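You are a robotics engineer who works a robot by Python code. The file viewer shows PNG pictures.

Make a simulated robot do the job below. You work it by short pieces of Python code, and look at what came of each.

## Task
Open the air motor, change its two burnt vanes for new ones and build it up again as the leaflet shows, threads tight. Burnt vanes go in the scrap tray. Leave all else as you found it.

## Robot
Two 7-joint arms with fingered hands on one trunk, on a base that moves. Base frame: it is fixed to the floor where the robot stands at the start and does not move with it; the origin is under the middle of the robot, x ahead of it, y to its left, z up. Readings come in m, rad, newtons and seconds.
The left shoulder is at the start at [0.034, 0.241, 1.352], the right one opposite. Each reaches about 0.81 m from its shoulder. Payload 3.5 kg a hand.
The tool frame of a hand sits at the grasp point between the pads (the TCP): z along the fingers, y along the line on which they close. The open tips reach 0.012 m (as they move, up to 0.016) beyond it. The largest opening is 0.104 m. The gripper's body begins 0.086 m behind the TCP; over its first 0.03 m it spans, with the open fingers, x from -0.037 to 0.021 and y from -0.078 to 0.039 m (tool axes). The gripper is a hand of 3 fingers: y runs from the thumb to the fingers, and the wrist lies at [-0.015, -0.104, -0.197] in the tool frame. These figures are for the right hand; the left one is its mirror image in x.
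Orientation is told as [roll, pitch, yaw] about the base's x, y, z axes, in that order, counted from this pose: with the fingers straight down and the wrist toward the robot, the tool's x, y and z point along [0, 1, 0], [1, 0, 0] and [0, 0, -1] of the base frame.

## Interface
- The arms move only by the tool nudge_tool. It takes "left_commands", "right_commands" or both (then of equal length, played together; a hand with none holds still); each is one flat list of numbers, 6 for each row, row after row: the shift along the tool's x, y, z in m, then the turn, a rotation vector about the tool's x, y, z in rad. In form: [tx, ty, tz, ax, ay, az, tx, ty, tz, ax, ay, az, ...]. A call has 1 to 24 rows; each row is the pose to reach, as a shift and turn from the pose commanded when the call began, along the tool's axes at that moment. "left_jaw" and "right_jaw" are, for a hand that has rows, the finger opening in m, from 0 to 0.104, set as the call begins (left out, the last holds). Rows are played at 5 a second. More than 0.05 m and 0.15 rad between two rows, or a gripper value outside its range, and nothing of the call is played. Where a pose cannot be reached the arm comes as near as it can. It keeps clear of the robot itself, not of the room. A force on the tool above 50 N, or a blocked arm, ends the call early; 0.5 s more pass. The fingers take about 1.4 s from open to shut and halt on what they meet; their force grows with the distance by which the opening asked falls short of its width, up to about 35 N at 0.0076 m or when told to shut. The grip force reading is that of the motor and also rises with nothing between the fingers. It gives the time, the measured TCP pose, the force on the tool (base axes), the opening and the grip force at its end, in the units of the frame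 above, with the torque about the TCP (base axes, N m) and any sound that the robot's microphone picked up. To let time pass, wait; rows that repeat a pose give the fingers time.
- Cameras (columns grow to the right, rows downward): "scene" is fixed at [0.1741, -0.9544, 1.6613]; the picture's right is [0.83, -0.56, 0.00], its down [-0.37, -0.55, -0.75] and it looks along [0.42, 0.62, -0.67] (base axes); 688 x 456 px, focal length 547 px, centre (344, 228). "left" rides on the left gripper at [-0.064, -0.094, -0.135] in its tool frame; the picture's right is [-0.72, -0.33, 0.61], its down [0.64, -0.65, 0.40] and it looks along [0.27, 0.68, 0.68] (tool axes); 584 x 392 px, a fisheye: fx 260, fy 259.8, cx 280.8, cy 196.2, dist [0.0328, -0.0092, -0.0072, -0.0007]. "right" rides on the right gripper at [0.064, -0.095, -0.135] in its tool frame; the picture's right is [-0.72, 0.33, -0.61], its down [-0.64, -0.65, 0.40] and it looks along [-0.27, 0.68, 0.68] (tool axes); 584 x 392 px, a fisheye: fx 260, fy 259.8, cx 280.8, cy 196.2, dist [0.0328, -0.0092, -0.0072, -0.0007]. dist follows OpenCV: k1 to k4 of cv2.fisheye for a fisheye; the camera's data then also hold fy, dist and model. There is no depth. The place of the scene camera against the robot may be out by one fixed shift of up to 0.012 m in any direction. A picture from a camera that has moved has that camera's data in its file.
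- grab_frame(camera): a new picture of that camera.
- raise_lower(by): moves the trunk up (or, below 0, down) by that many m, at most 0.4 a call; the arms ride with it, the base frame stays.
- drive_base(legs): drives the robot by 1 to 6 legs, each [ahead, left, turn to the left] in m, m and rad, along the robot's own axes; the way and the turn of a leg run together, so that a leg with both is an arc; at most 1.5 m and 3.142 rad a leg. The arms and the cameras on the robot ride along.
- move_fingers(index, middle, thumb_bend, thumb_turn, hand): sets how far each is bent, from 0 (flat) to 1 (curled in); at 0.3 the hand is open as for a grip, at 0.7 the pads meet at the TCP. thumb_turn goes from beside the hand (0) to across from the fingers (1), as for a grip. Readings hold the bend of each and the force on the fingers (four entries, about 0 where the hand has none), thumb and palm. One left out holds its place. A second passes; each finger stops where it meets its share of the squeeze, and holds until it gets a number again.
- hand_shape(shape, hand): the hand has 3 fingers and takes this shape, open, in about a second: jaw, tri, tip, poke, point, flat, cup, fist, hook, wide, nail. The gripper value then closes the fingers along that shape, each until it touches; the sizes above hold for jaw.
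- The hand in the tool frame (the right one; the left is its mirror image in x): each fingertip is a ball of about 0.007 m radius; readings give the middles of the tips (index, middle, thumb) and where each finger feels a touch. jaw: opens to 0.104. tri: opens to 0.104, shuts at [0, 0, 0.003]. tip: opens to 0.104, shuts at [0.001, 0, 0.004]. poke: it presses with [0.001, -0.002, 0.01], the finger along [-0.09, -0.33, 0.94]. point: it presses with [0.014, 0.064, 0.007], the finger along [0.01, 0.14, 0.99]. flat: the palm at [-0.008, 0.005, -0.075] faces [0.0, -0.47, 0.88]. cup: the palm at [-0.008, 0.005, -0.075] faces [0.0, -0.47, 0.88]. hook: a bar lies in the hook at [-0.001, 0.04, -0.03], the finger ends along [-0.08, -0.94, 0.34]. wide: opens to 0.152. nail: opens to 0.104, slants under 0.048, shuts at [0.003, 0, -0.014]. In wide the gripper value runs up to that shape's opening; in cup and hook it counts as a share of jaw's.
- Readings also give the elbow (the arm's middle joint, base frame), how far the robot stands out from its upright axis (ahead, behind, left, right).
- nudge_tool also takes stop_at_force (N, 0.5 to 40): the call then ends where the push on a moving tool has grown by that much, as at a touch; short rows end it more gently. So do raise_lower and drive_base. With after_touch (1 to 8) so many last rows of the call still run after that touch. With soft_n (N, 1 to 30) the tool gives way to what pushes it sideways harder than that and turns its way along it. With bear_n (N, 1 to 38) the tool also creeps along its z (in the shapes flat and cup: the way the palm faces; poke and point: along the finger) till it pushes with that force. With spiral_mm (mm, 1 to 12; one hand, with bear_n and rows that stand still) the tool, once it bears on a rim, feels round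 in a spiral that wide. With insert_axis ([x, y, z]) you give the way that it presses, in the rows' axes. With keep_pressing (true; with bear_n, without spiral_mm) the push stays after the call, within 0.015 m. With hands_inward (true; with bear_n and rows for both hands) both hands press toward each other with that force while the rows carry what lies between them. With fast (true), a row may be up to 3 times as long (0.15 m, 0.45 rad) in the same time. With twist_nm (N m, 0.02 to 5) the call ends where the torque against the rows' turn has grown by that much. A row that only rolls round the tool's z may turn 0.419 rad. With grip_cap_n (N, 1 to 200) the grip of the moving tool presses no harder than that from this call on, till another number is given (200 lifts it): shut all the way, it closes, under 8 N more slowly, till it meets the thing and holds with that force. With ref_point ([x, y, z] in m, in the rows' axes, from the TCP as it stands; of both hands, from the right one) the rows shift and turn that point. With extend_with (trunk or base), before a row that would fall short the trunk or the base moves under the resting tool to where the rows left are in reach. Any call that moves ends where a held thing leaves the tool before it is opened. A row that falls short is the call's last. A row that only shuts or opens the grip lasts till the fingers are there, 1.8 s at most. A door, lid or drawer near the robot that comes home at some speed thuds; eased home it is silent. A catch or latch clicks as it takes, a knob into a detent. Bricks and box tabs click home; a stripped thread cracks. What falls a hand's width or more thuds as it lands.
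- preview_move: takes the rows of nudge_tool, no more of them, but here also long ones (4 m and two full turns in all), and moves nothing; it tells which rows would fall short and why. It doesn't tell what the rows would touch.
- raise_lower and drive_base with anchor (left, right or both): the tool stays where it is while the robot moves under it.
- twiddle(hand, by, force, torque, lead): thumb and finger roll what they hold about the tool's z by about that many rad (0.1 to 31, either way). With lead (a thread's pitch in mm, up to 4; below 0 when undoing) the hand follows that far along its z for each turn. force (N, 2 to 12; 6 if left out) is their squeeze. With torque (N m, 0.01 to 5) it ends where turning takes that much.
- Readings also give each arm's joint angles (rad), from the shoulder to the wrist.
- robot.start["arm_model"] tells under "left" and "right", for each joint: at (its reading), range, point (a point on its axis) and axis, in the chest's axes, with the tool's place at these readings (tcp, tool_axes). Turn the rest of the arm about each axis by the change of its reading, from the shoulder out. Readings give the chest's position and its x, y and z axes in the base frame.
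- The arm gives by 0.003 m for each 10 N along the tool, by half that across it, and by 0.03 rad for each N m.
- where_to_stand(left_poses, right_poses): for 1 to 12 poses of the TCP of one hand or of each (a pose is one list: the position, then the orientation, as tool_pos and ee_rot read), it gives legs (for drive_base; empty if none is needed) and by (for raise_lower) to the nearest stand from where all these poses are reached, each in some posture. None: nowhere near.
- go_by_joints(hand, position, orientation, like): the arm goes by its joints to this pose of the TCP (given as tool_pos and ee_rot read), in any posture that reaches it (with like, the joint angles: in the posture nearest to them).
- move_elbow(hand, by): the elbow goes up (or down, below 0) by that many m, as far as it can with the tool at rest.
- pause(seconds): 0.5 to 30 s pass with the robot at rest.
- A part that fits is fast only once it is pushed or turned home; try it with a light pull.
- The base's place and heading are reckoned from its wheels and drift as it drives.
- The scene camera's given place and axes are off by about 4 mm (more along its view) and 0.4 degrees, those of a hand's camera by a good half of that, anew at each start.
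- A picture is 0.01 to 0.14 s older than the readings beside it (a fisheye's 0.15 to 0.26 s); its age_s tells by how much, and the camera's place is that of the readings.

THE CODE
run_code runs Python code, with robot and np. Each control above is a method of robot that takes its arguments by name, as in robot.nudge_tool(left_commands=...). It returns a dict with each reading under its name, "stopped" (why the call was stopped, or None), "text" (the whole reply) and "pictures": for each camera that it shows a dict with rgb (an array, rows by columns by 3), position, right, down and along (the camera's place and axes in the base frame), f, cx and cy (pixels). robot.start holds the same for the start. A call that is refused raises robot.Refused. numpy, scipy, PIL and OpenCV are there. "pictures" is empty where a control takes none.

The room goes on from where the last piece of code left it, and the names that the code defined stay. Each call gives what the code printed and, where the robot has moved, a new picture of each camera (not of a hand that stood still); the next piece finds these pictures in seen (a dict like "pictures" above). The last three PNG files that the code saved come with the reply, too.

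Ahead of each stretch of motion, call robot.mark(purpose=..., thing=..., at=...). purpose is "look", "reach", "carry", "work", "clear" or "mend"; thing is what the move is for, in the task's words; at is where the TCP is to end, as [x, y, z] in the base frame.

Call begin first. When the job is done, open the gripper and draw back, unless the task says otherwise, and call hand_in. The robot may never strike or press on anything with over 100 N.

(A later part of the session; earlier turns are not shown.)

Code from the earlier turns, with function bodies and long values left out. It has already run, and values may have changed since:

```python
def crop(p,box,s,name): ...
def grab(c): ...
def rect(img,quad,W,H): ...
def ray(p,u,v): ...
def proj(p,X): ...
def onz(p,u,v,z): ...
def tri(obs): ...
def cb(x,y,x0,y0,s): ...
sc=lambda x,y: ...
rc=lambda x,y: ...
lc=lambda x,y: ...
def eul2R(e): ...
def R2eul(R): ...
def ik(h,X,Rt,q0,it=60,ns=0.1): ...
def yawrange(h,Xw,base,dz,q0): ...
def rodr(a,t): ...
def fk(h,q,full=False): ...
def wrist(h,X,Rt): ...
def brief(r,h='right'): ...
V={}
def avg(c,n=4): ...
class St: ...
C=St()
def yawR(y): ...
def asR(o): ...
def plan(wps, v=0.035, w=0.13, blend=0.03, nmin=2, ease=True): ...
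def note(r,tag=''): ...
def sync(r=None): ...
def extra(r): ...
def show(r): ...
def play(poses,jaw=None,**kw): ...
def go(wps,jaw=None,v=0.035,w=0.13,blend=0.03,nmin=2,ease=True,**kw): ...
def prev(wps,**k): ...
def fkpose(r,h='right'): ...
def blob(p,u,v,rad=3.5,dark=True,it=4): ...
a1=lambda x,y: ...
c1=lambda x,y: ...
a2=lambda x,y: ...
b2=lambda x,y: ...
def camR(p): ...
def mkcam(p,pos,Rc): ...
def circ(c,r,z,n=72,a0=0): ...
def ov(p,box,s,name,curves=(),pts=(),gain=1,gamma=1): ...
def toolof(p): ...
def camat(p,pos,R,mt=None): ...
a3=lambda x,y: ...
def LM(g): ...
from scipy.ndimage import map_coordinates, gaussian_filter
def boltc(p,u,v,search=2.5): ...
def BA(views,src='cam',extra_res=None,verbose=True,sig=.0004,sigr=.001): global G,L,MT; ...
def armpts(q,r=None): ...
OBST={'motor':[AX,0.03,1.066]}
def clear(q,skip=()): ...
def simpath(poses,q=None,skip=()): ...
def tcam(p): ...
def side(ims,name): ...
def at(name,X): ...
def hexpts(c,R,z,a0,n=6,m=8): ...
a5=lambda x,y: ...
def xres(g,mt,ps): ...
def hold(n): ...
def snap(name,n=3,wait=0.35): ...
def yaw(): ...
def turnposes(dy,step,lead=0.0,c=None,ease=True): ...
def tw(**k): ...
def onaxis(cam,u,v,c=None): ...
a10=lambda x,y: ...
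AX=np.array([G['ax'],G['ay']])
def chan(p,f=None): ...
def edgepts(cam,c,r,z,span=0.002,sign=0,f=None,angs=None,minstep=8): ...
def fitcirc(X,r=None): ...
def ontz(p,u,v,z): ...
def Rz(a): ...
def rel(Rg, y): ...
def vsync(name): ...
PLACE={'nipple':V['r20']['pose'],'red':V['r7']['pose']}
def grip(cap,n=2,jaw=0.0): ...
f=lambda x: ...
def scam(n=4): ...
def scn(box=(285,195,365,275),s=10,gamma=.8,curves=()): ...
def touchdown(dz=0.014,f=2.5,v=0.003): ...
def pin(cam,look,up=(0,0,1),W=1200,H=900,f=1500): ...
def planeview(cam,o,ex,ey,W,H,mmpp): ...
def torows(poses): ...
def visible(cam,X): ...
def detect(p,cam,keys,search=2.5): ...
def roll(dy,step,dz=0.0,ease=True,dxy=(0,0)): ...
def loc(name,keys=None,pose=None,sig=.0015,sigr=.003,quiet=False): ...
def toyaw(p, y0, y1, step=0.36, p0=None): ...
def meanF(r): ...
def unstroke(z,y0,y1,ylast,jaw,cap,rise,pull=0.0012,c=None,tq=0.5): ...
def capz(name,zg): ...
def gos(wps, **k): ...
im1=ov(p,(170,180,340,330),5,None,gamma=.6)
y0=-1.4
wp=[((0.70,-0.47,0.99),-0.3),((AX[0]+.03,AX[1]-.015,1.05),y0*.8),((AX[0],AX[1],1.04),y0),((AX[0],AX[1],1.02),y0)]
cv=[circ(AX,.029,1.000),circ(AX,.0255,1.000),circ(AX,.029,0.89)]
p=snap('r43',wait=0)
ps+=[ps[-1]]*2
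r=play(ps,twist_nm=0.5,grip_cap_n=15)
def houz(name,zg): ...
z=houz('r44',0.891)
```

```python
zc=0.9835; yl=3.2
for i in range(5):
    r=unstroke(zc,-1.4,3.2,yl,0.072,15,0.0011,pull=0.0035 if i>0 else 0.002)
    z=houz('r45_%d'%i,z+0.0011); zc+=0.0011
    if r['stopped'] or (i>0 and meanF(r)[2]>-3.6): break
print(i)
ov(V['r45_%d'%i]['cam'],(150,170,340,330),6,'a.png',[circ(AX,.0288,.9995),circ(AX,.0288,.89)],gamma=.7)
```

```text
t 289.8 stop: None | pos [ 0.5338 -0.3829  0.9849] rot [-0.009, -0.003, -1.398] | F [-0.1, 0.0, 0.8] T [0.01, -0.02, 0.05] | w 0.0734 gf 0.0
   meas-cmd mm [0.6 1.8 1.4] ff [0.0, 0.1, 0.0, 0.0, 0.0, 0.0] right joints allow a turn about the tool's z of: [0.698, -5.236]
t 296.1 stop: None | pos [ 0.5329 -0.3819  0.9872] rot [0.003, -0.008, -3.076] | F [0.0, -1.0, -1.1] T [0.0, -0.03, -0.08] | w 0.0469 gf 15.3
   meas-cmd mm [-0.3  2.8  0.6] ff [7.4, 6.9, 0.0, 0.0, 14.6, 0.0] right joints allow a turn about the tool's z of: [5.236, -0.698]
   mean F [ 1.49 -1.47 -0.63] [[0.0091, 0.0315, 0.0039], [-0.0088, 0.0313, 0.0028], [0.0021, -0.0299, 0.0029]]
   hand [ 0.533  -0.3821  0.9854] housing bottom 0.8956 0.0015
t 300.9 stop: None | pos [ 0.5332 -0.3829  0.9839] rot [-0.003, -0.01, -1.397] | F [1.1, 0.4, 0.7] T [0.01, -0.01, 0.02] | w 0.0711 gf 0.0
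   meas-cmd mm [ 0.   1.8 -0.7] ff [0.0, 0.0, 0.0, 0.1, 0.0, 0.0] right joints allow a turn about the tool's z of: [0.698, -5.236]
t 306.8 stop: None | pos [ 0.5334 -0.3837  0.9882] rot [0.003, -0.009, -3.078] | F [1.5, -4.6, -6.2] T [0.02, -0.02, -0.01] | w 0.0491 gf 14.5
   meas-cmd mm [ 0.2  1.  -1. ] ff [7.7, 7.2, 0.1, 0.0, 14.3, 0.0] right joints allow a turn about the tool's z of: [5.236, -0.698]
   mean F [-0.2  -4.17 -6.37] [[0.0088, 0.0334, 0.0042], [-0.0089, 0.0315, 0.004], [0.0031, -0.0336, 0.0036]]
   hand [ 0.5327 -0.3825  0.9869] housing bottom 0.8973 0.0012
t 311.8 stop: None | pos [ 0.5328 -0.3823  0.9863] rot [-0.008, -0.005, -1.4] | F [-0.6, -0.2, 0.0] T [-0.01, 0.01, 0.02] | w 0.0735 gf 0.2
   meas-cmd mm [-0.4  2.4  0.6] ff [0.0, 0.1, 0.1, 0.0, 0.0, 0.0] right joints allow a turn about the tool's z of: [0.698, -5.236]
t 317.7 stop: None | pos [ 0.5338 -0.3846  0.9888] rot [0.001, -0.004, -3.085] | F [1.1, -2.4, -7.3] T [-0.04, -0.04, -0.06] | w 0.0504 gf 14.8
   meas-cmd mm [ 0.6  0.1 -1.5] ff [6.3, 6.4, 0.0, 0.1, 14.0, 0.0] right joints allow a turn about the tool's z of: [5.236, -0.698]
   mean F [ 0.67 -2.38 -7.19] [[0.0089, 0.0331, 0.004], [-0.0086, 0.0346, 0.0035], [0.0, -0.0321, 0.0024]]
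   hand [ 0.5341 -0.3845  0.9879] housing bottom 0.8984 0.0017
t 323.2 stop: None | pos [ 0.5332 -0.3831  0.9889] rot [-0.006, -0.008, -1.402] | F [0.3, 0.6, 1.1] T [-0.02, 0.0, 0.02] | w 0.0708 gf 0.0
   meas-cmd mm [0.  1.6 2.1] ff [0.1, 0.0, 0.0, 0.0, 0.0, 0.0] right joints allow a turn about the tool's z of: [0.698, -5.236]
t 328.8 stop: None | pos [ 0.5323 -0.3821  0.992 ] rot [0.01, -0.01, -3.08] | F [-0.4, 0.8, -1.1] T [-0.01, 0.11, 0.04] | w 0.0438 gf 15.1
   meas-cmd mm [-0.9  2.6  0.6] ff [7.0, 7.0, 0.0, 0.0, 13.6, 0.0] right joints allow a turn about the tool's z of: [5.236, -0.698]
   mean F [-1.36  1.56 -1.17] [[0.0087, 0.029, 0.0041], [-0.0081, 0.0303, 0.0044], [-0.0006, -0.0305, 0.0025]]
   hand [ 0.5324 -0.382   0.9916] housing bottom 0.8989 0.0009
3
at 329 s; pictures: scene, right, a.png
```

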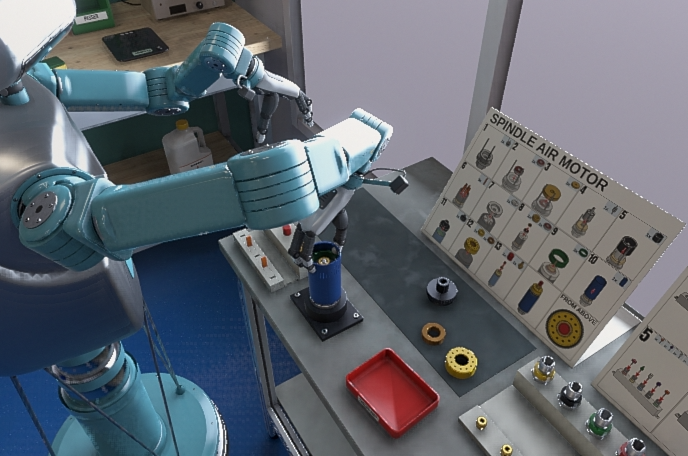

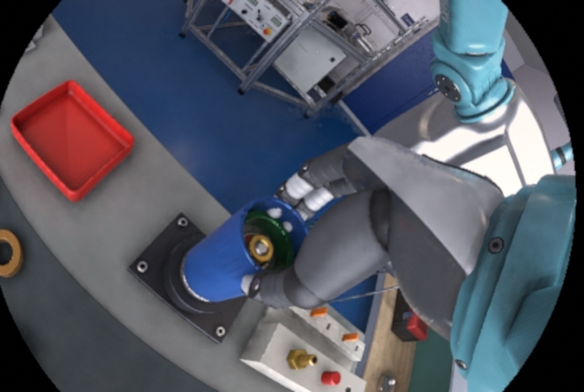

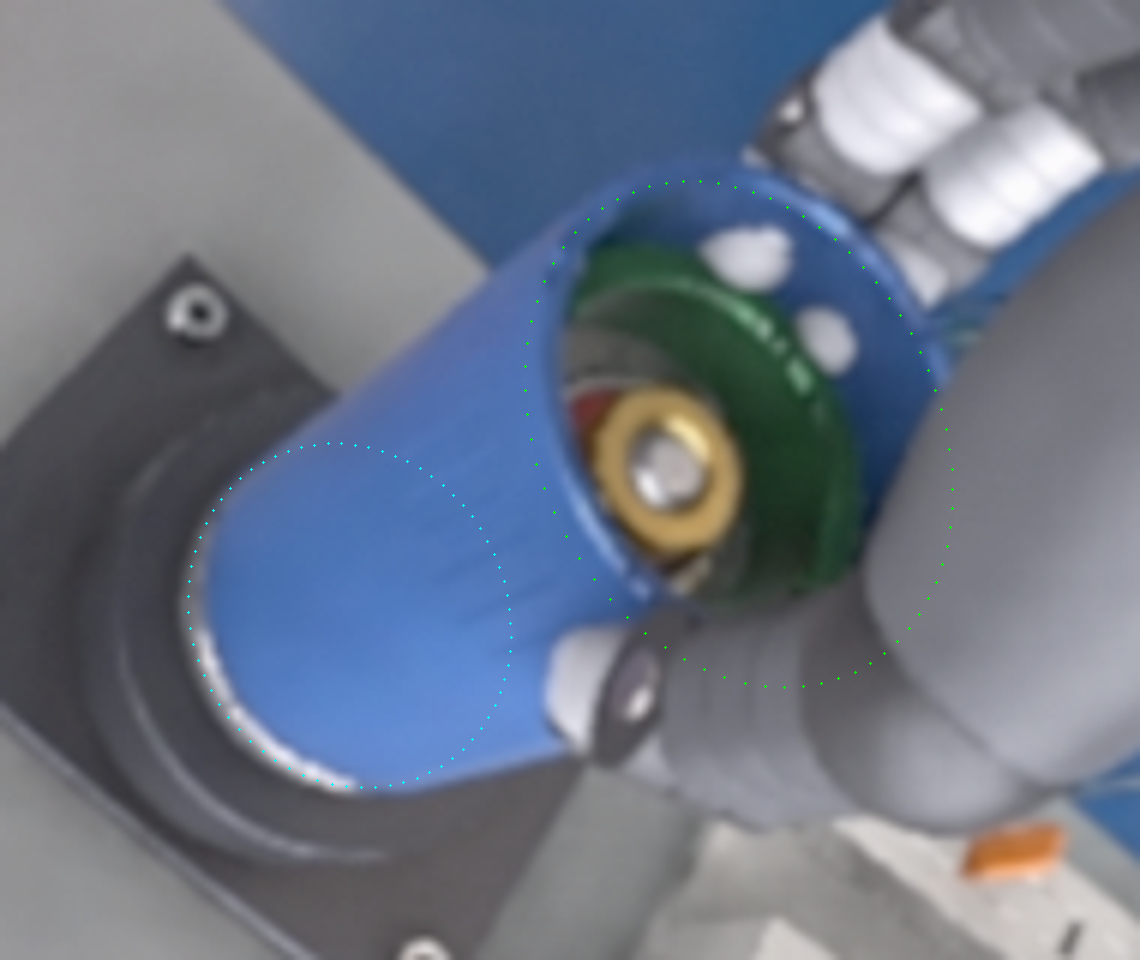

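```python
vsync('r45_3')
robot.mark(purpose='work',thing='draw the blue housing off the motor',at=[AX[0],AX[1],1.10])
Rv=yawR(R2eul(C.R)[2])
r=gos([((AX[0],AX[1]+.0005,C.p[2]+0.008),Rv),((AX[0],AX[1]+.0005,C.p[2]+0.035),Rv)],v=0.006,blend=0,stop_at_force=6,grip_cap_n=12)
print(r['right_fingertips'],r.get('right_touch'))
p=snap('r46',wait=0); loc('r46')
side([ov(p['cam'],(150,170,340,330),5.5,None,gamma=.7),scn((285,215,365,325),8)],'a.png')
```

```text
t 330.2 stop: stopped in row 4 (right hand): the force on the tool changed by as much as was asked; the commanded pose now lies on the row's line, as far along as the tool got | pos [ 0.5322 -0.3843  1.0028] rot [-0.007, -0.002, -3.077] | F [0.1, 3.5, 2.3] T [-0.02, 0.07, -0.01] | w 0.0427 gf 11.9
   meas-cmd mm [0. 0. 0.] ff [6.4, 5.8, 0.0, 0.0, 12.3, 0.0] right joints allow a turn about the tool's z of: [5.236, -0.698] / stopped in row 4 (right hand): the force on the tool changed by as much as was asked; the commanded pose now lies on the row's line, as far along as the tool got
[[0.0087, 0.029, 0.0041], [-0.0092, 0.0288, 0.0036], [-0.0023, -0.0303, 0.0031]] [[0.0098, 0.0285, 0.0048], [-0.0066, 0.0283, 0.0086], [-0.0017, -0.0284, 0.0027]]
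r46 vis pos [ 0.5322 -0.3839  1.0016] eul [-0.0054 -0.0024 -3.0765] vis-cmd [ 0.   0.4 -1.2] vis-meas [ 0.   0.4 -1.2] {'boltB': 0.2, 'boltC': 0.1, 'boltD': 0.0, 'slot1': 0.1, 'slot3': 0.2}
at 330 s; pictures: scene, right, a.png
```

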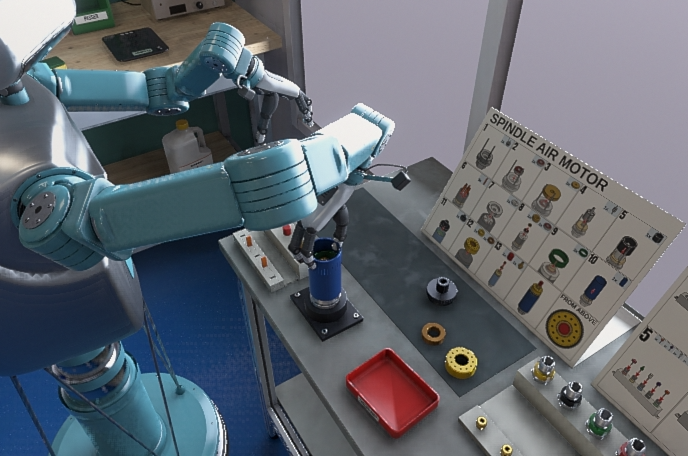

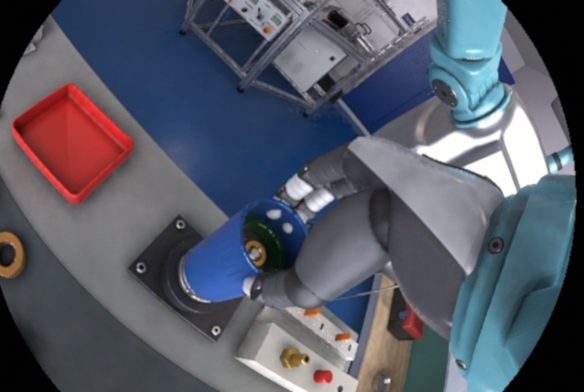

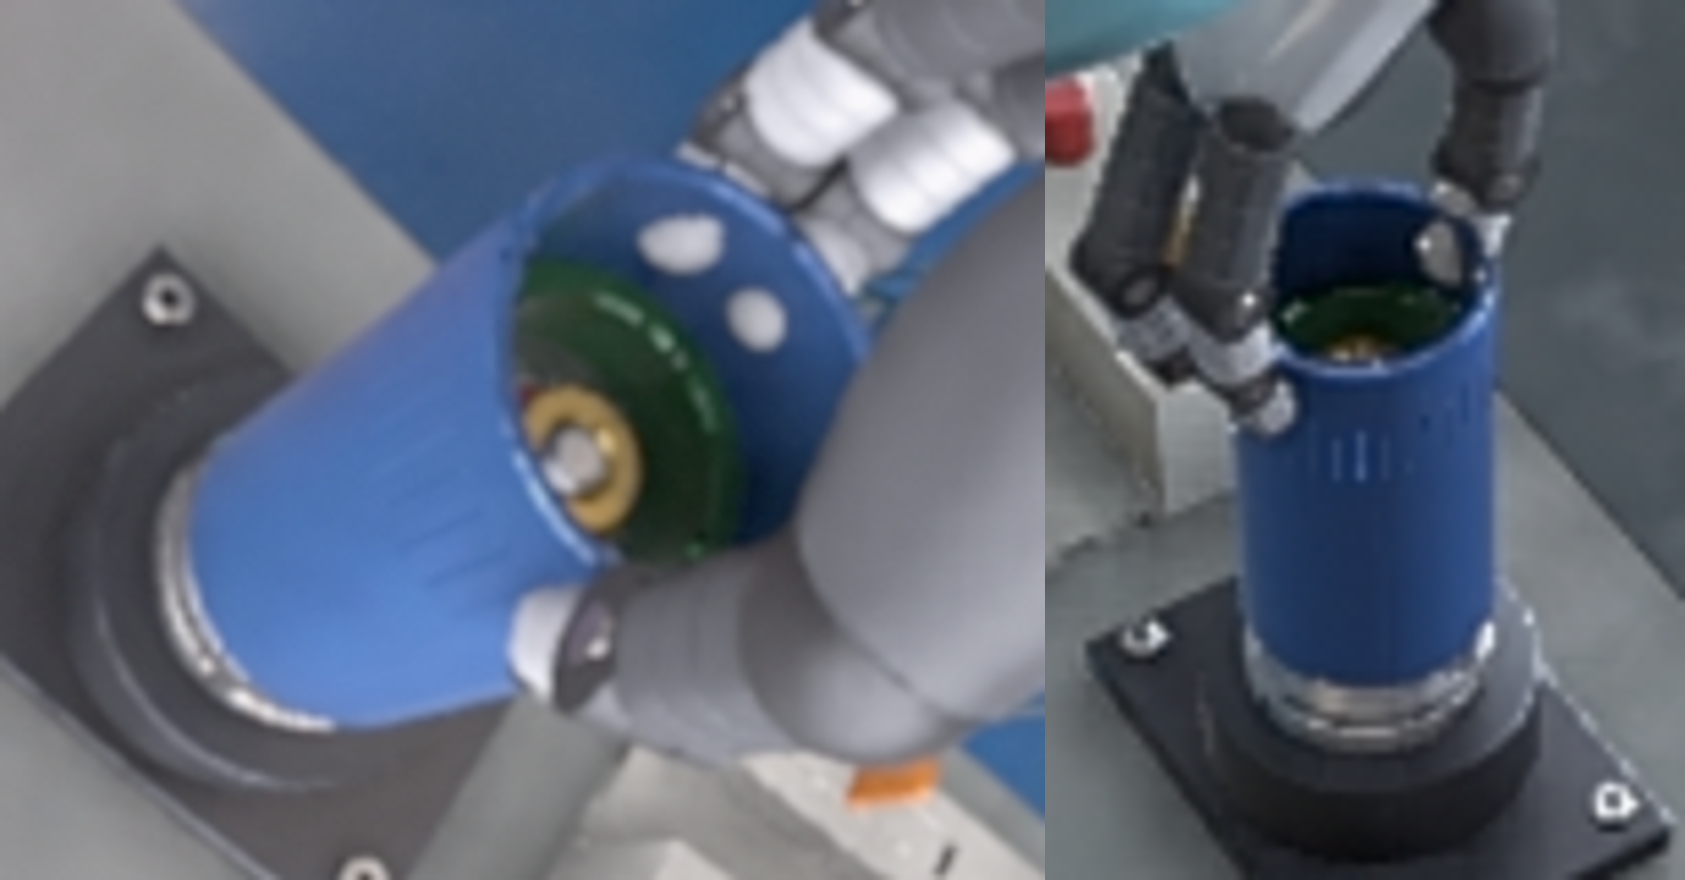

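```python
r=gos([(C.p+[0,0.0015,0.005],None),(C.p+[0,0.0015,0.04],None)],v=0.006,blend=0,stop_at_force=9)
print(meanF(r),r['right_fingertips'],r.get('right_touch'))
p=snap('r47',wait=0); loc('r47')
side([ov(p['cam'],(150,170,340,330),5.5,None,gamma=.7),scn((285,205,365,325),7.5)],'a.png')
```

```text
t 332.7 stop: None | pos [ 0.5313 -0.3834  1.0426] rot [-0.007, 0.0, -3.079] | F [-0.1, -0.2, -1.2] T [0.02, 0.03, -0.01] | w 0.0424 gf 12.2
   meas-cmd mm [-0.9 -0.6 -0.2] ff [7.0, 4.9, 0.0, 0.0, 11.9, 0.0] right joints allow a turn about the tool's z of: [5.411, -0.524]
[-0.1 -0.2 -1.2] [[0.0087, 0.029, 0.0041], [-0.0092, 0.0288, 0.0036], [0.0003, -0.0306, 0.0031]] [[0.0088, 0.029, 0.0037], [-0.0059, 0.027, 0.0101], [0.0013, -0.0295, 0.0029]]
r47 vis pos [ 0.5312 -0.3831  1.041 ] eul [-0.0047  0.0008 -3.0776] vis-cmd [-1.  -0.3 -1.8] vis-meas [-0.1  0.3 -1.6] {'boltB': 0.0, 'boltC': 0.1, 'boltD': 0.2, 'slot1': 0.0, 'slot3': 0.1}
at 333 s; pictures: scene, right, a.png
```

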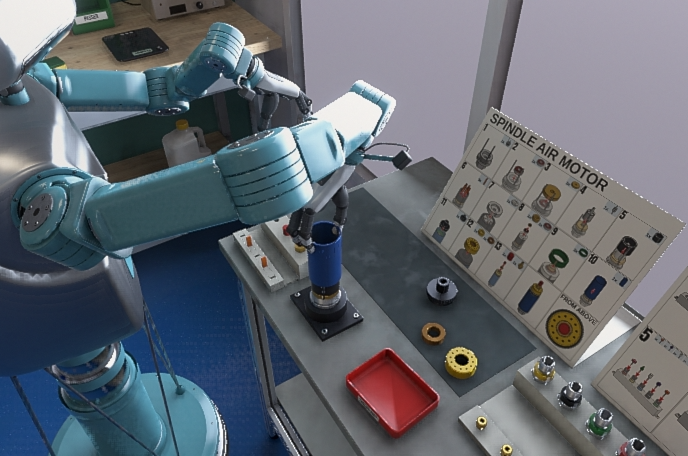

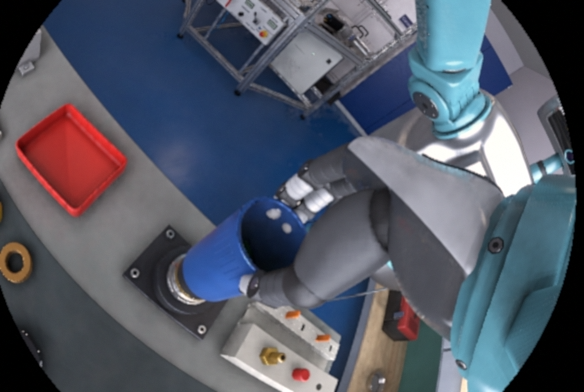

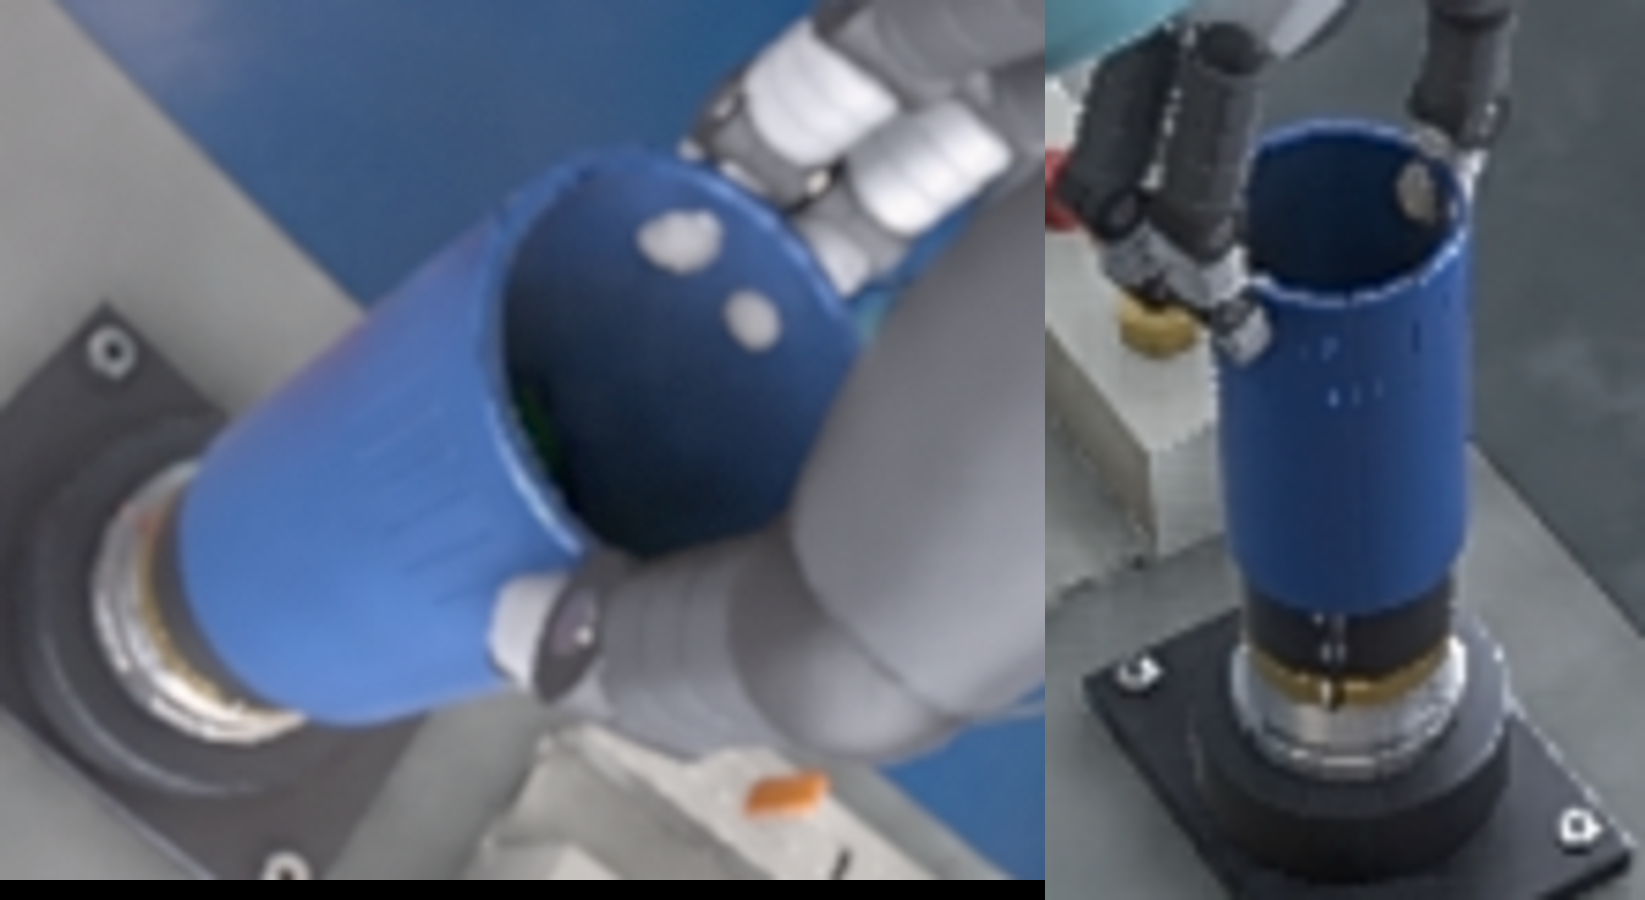

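```python
r=gos([(C.p+[0,0,0.058],None)],v=0.008,stop_at_force=8)
print(meanF(r),r['right_fingertips'],r.get('right_touch'))
p=snap('r48',wait=0); loc('r48')
side([ov(p['cam'],(130,170,340,340),5,None,gamma=.7),scn((285,185,365,325),7.5)],'a.png')
```

```text
t 335.6 stop: None | pos [ 0.5328 -0.3837  1.0999] rot [-0.006, 0.004, -3.079] | F [0.1, 0.4, -2.2] T [-0.02, 0.02, 0.01] | w 0.0423 gf 12.3
   meas-cmd mm [ 0.6 -0.9 -0.9] ff [7.1, 4.8, 0.0, 0.0, 11.9, 0.1] right joints allow a turn about the tool's z of: [5.411, -0.349]
[ 0.1  0.4 -2.2] [[0.0087, 0.029, 0.0041], [-0.0092, 0.0288, 0.0036], [-0.0002, -0.03, 0.0033]] [[0.0083, 0.0289, 0.0035], [-0.006, 0.0271, 0.0098], [0.0, -0.029, 0.003]]
r48 vis pos [ 0.5326 -0.3828  1.0982] eul [-0.0055  0.0035 -3.0783] vis-cmd [ 0.4 -0.  -2.6] vis-meas [-0.2  0.9 -1.7] {'boltB': 0.1, 'boltC': 0.1, 'boltD': 0.1, 'hole1': 0.1, 'slot1': 0.2, 'slot3': 0.2}
at 336 s; pictures: scene, right, a.png
```

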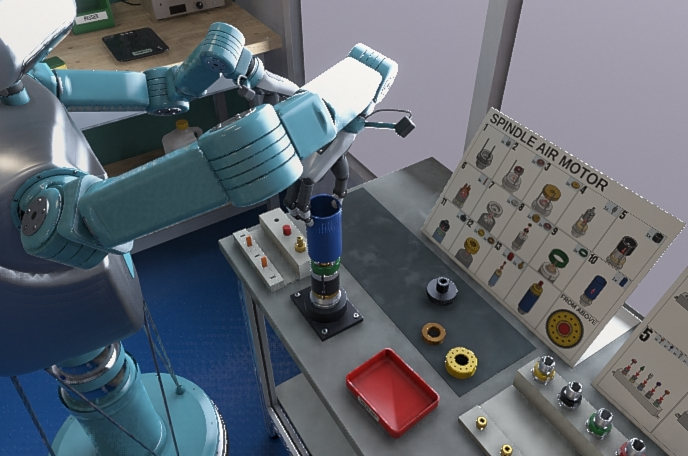

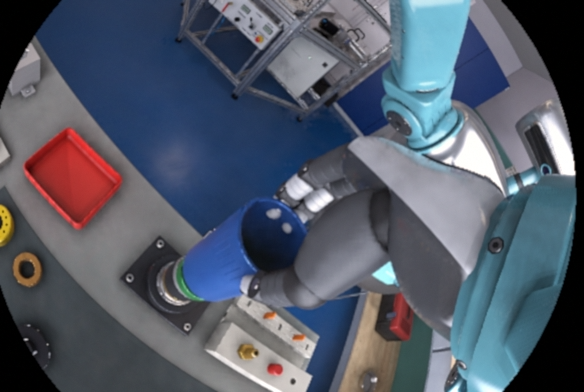

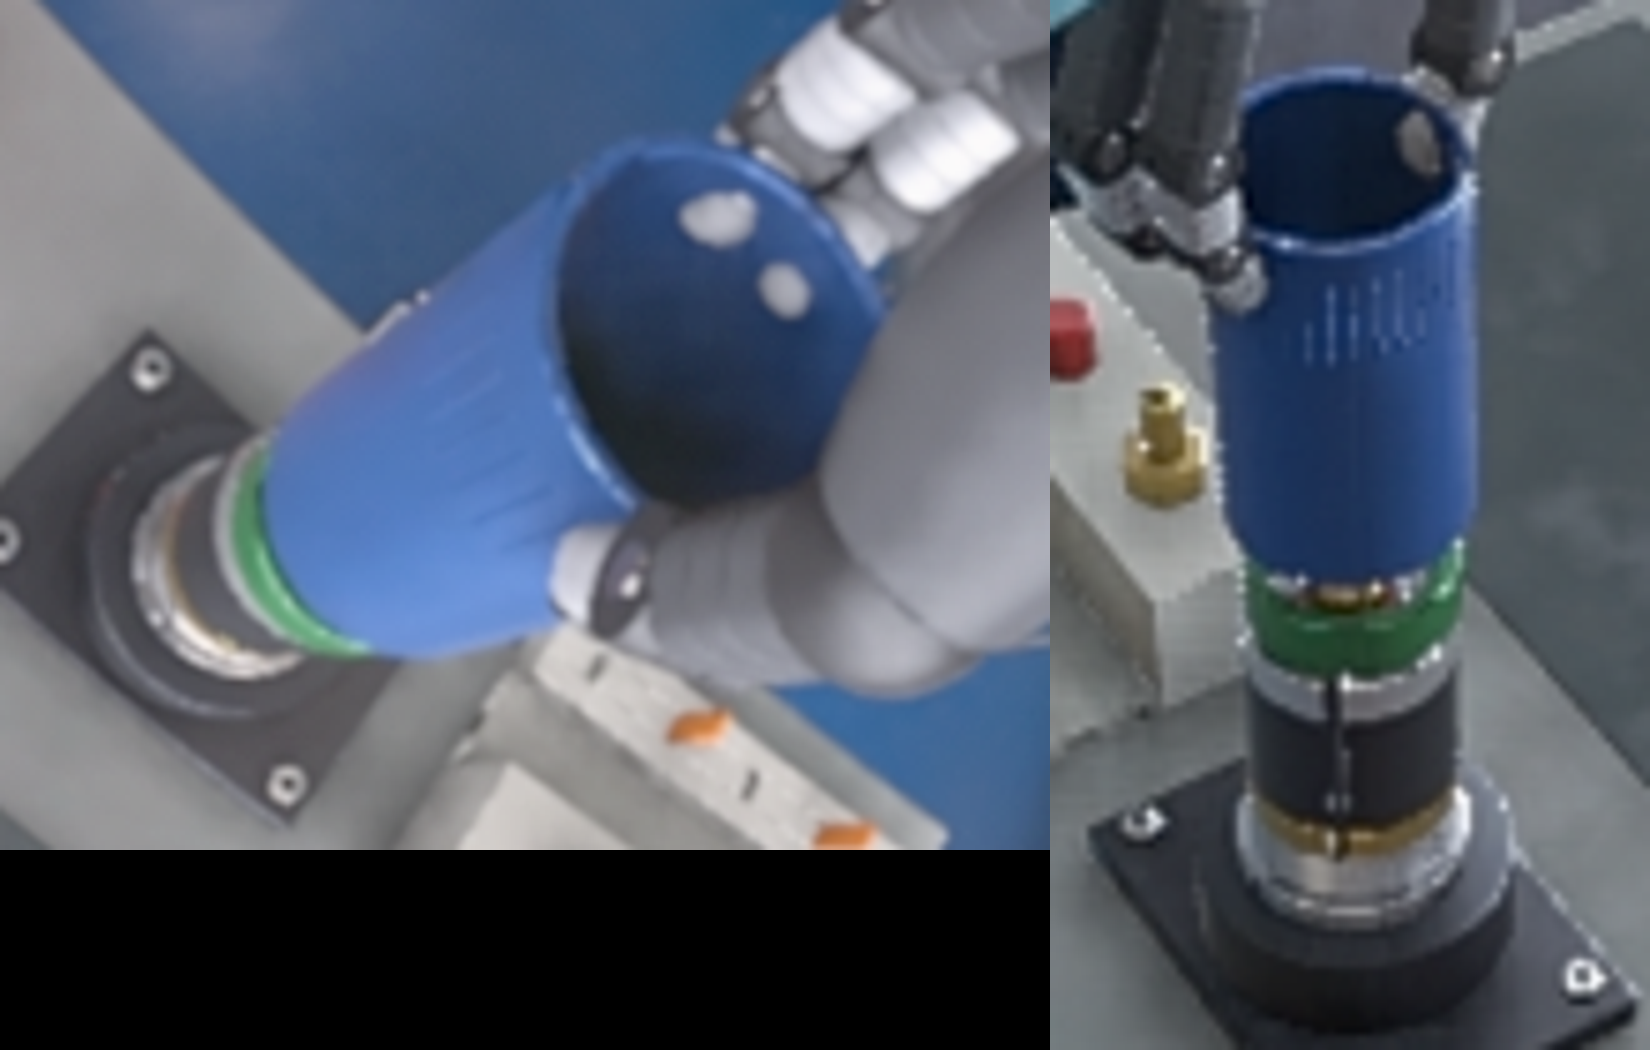

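```python
vsync('r48'); Rg=V['r47']['pose'][1]; OBST['motor']=[AX,0.026,0.99]
robot.mark(purpose='carry',thing='blue housing to the mat',at=[0.755,-0.235,0.946])
Rf=rel(Rg,0.3)
wp=[((0.60,-0.345,1.105),rel(Rg,1.9)),((0.72,-0.265,1.05),rel(Rg,0.55)),((0.755,-0.235,0.99),Rf),((0.755,-0.235,0.955),Rf)]
ps=plan(wp,w=.148,blend=.05); print(len(ps),simpath(ps)); rr=prev(wp,w=.148,blend=.05)
if 'every row' in rr['text']:
    r=play(ps)
    r=touchdown(0.018,f=3.5); print(r.get('right_touch'))
    p=snap('r49',wait=0); loc('r49'); side([ov(p,(150,170,340,330),5,None,gamma=.7),scn((350,160,450,270),7.5)],'a.png')
```

```text
23 (array([-1.0952,  2.5456,  0.9602,  1.4384,  1.4808, -0.6465,  0.7242]), np.float64(0.02981099911036403), (np.float64(0.144), 'motor', 5))
23 rows: every row is in reach
right fingertips at the last pose, as now bent (base frame): [[0.781, -0.219, 0.952], [0.786, -0.236, 0.952], [0.727, -0.245, 0.953]]
t 340.7 stop: None | pos [ 0.7554 -0.2368  0.9554] rot [-0.008, -0.002, 0.296] | F [-0.4, 1.0, -1.4] T [0.01, 0.01, -0.02] | w 0.0422 gf 12.3
   meas-cmd mm [ 0.4 -1.8  0.4] ff [7.2, 4.8, 0.0, 0.1, 11.9, 0.0] right joints allow a turn about the tool's z of: [0.0, -0.349]
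t 341.7 stop: None | pos [ 0.7532 -0.2383  0.9491] rot [-0.007, -0.002, 0.298] | F [-0.3, -0.4, -2.4] T [-0.02, 0.0, 0.04] | w 0.0422 gf 12.1
   meas-cmd mm [-1.8 -3.3 12.1] ff [7.2, 4.8, 0.1, 0.0, 12.1, 0.0] right hand out of reach, approached as far as the arm can: row 4 (row 4: joint 1, 2 at its end (1 is at the shoulder); short by 0.004 m and 0.0 rad) / right joints allow a turn about the tool's z of: [0.0, -0.175]
[[0.0089, 0.0276, 0.0037], [-0.0057, 0.0271, 0.0088], [0.0, -0.0283, 0.0022]]
no landmarks
at 342 s; pictures: scene, right, a.png
```

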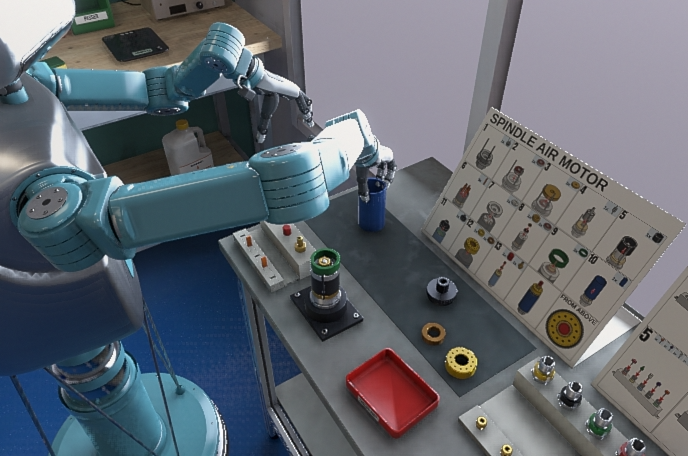

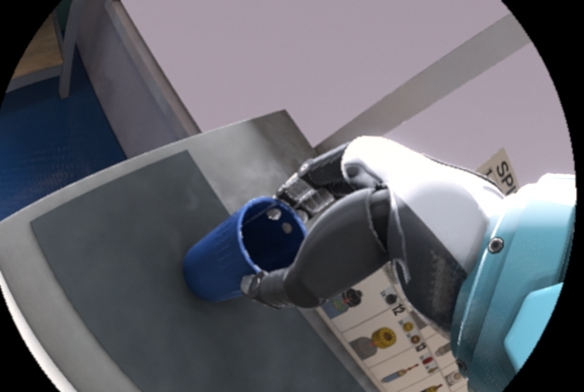

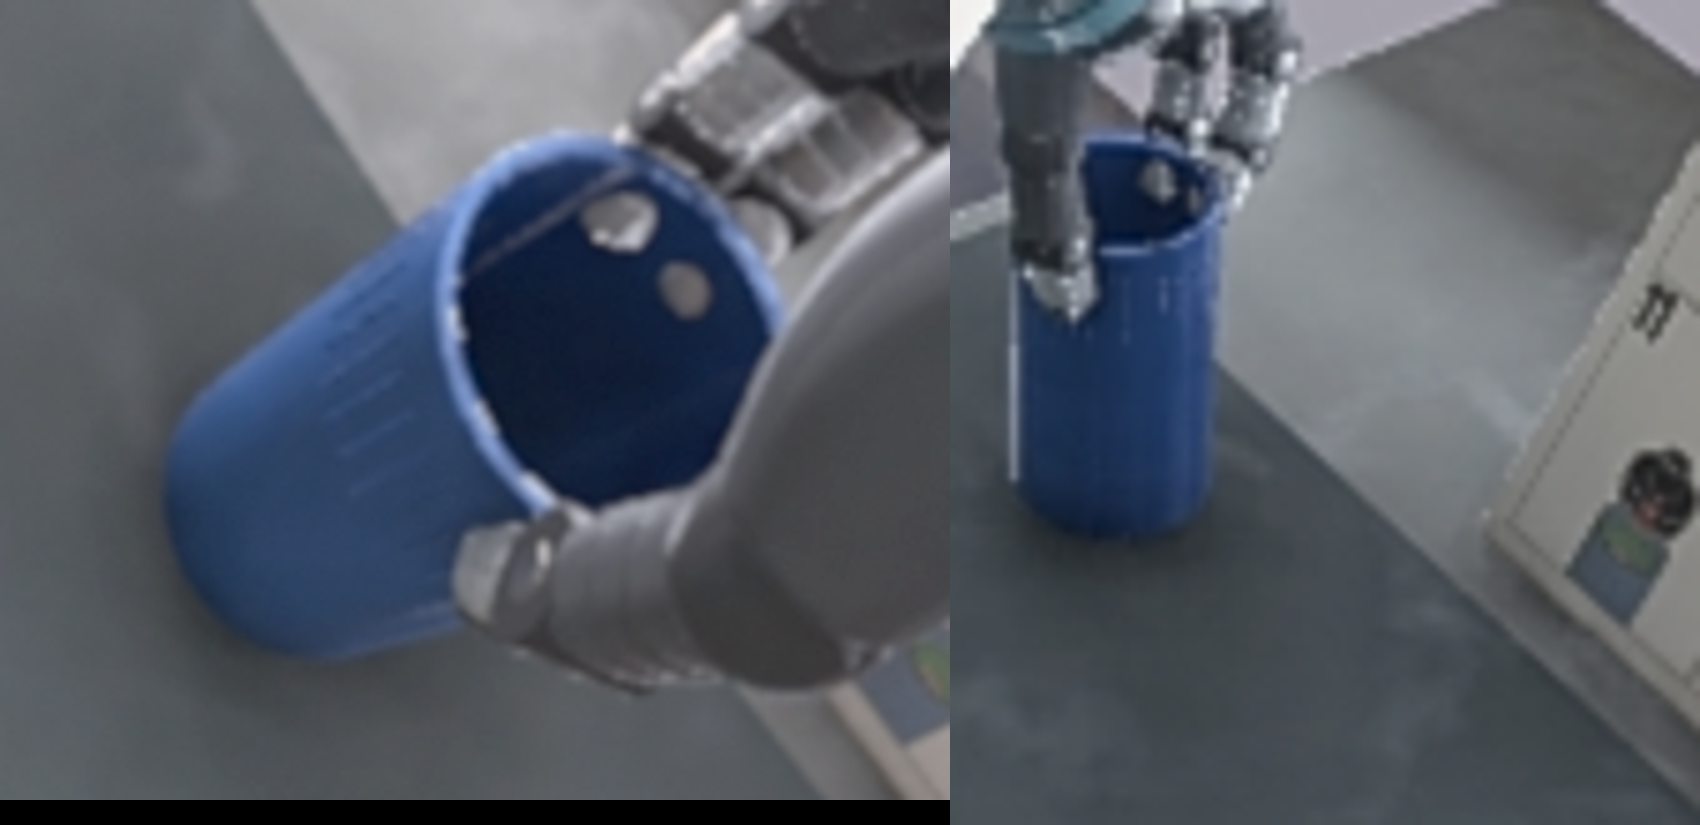

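```python
sync()
print(robot.preview_move(right_commands=[0.]*6)['text'], [C.p+C.R@np.array(t) for t in C.last['right_fingertips']])
for d in ([-0.02,-0.005],[-0.03,-0.005],[-0.02,-0.02]):
    prev([(C.p+[d[0],d[1],0.002],None),(C.p+[d[0],d[1],-0.012],None)],v=0.006)
```

```text
every row is in reach
right fingertips at the last pose, as now bent (base frame): [[0.779, -0.22, 0.945], [0.783, -0.237, 0.945], [0.725, -0.247, 0.946]] [array([ 0.7784, -0.2215,  0.945 ]), array([ 0.7834, -0.2387,  0.9456]), array([ 0.7245, -0.2482,  0.9462])]
7 rows: every row is in reach
right fingertips at the last pose, as now bent (base frame): [[0.759, -0.225, 0.933], [0.763, -0.242, 0.933], [0.705, -0.252, 0.934]]
9 rows: every row is in reach
right fingertips at the last pose, as now bent (base frame): [[0.749, -0.225, 0.933], [0.753, -0.242, 0.933], [0.695, -0.252, 0.934]]
8 rows: every row is in reach
right fingertips at the last pose, as now bent (base frame): [[0.759, -0.24, 0.933], [0.763, -0.257, 0.933], [0.705, -0.267, 0.934]]
at 342 s; pictures: scene
```

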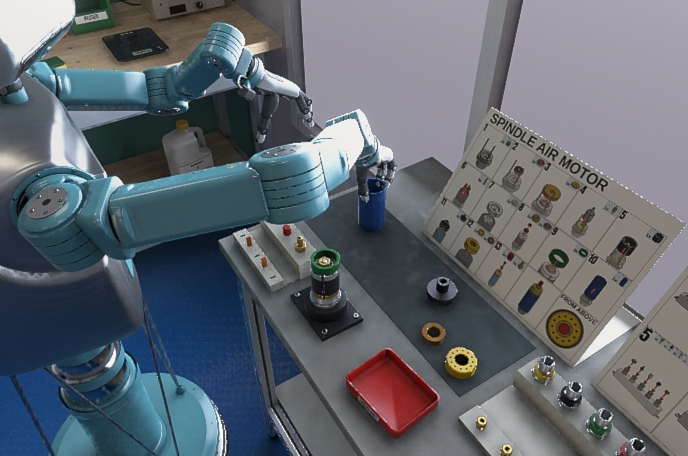

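```python
robot.mark(purpose='carry',thing='blue housing to the mat',at=[0.735,-0.24,0.946])
ps=plan([(C.p+[-0.018,-0.002,0.001],None)],v=0.006,ease=False); p1=ps[-1][0]
ps+=[(p1+[0,0,-0.003*k],C.R.copy()) for k in range(1,5)]
r=play(ps,stop_at_force=3.5)
p=snap('r49',wait=0); im1=ov(p,(150,170,340,330),4.5,None,gamma=.7)
if r['stopped'] and C.p[2]<0.949:
    PLACE['housing']=(C.p.copy(),C.R.copy())
    robot.mark(purpose='clear',thing='blue housing',at=[0.735,-0.24,1.0])
    r=play(hold(3),jaw=0.076); print(r['right_fingertips'],r.get('right_touch'))
    p=snap('r50',wait=0); side([im1,ov(p,(150,170,340,330),4.5,None,gamma=.7)],'a.png')
```

```text
t 343.7 stop: stopped in row 8 (right hand): the force on the tool changed by as much as was asked; the commanded pose now lies on the row's line, as far along as the tool got | pos [ 0.736  -0.2387  0.9472] rot [-0.009, -0.002, 0.298] | F [-0.2, -0.4, 0.2] T [0.01, 0.04, 0.0] | w 0.0431 gf 11.9
   meas-cmd mm [0. 0. 0.] ff [7.7, 6.0, 0.1, 0.0, 12.8, 0.1] right joints allow a turn about the tool's z of: [0.175, -0.175] / stopped in row 8 (right hand): the force on the tool changed by as much as was asked; the commanded pose now lies on the row's line, as far along as the tool got
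t 345.5 stop: None | pos [ 0.7361 -0.2383  0.9471] rot [-0.007, -0.002, 0.298] | F [-0.3, 0.3, 0.4] T [0.02, 0.01, 0.0] | w 0.0766 gf 0.0
   meas-cmd mm [ 0.1  0.4 -0.1] ff [0.1, 0.0, 0.0, 0.0, 0.1, 0.0] right joints allow a turn about the tool's z of: [0.175, -0.175]
[[0.0088, 0.0453, 0.0035], [-0.0082, 0.0445, 0.0041], [0.0, -0.0454, 0.0028]] None
at 346 s; pictures: scene, right, a.png
```

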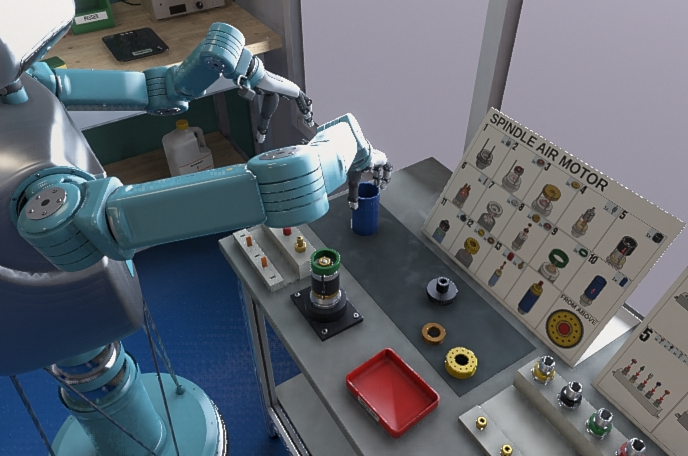

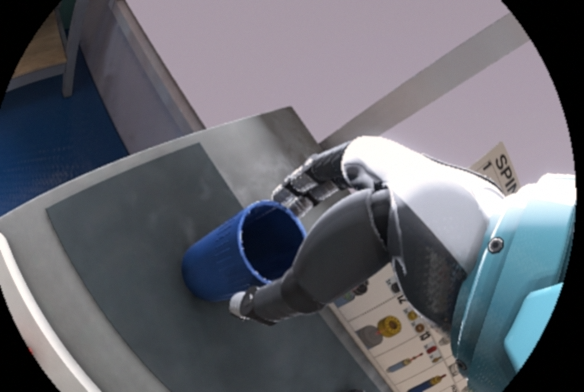

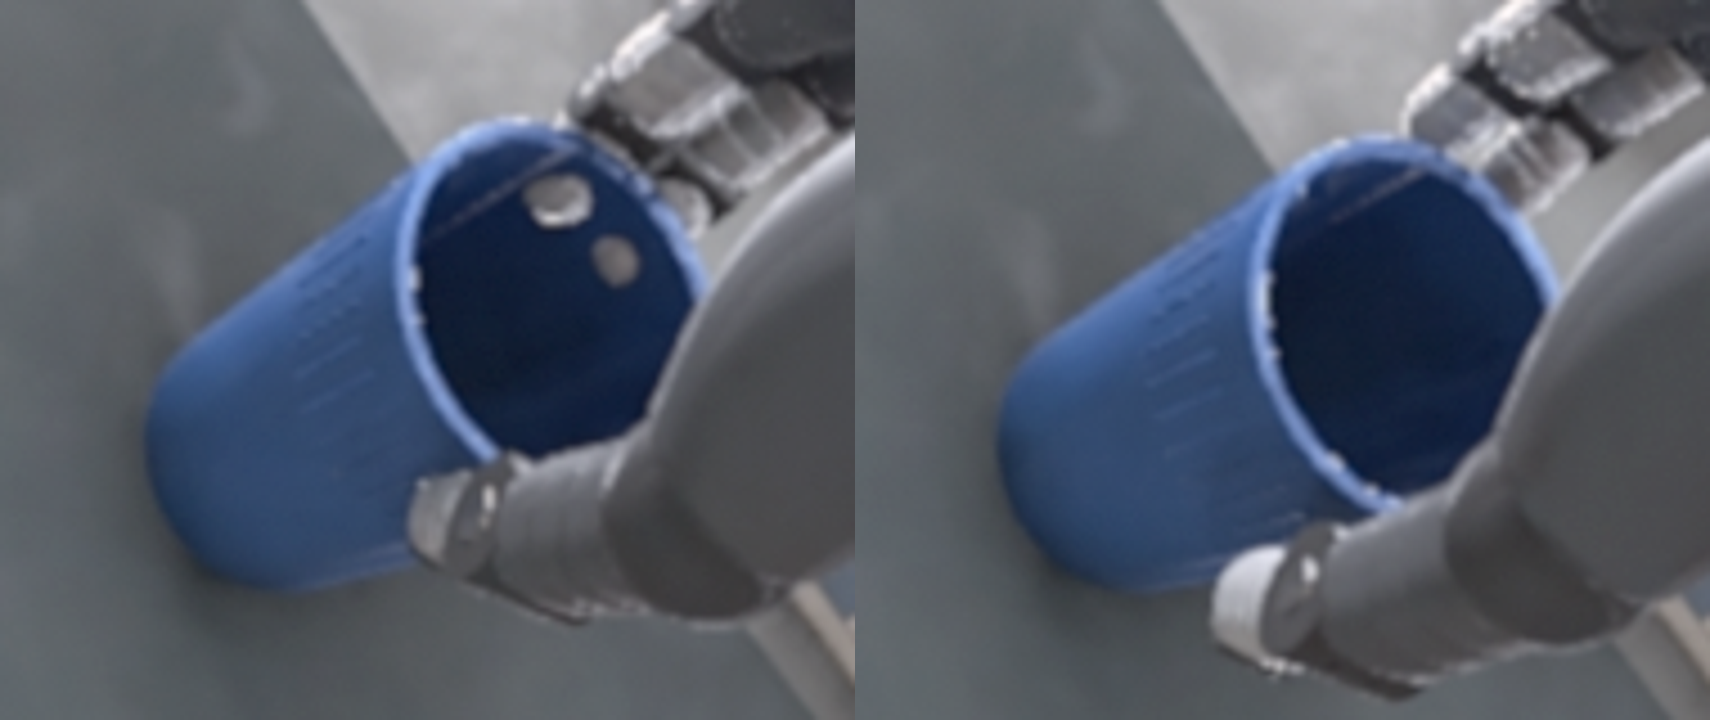

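```python
OBST['housing']=[np.array([0.736,-0.239]),0.029,0.963]
robot.mark(purpose='reach',thing='green spacer ring',at=[AX[0],AX[1],0.986])
wp=[(C.p+[0,0,0.05],None),((0.62,-0.33,1.04),0.4),((AX[0],AX[1],1.035),0.4),((AX[0],AX[1],1.015),0.4)]
print(simpath(plan(wp),skip=('housing',)))
r=gos(wp,blend=0.04,jaw=0.068); print(r['right_joint angles'],r['right_elbow'])
p=snap('r51',n=6,wait=0); loc('r51'); vsync('r51')
cv=[circ(AX,.0245,.989),circ(AX,.0205,.989),circ(AX,.0245,.974),circ(AX,.0245,.961),circ(AX,.0245,.92),circ(AX,.0095,.986)]
ov(p['cam'],(170,215,290,315),10,'a.png',cv,gamma=.7)
scn((295,235,360,315),14,curves=cv).save('b.png')
```

```text
(array([-0.2597,  1.5909,  0.5293,  2.2854,  1.4374, -1.0417,  0.3816]), np.float64(2.7720297465329782e-05), (np.float64(0.065), 'motor', 14))
t 348.2 stop: None | pos [ 0.5316 -0.387   1.0153] rot [0.004, 0.001, 0.404] | F [0.1, 0.2, -0.5] T [0.01, 0.03, 0.02] | w 0.0681 gf 0.0
   meas-cmd mm [-1.6 -2.3  0.3] ff [0.1, 0.0, 0.1, 0.0, 0.0, 0.1] right joints allow a turn about the tool's z of: [2.618, -3.491]
[-0.572, 1.574, 0.864, 2.283, 1.452, -1.065, 0.363] [0.2178, -0.604, 1.1774]
r51 vis pos [ 0.5318 -0.3862  1.0141] eul [ 0.0029 -0.0006  0.4051] vis-cmd [-1.4 -1.5 -0.9] vis-meas [ 0.2  0.8 -1.2] {'boltA': 0.1, 'boltB': 0.1, 'boltD': 0.1, 'hole1': 0.1, 'slot1': 0.0, 'slot3': 0.1, 'slot5': 0.1}
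at 348 s; pictures: scene, right, a.png, b.png
```

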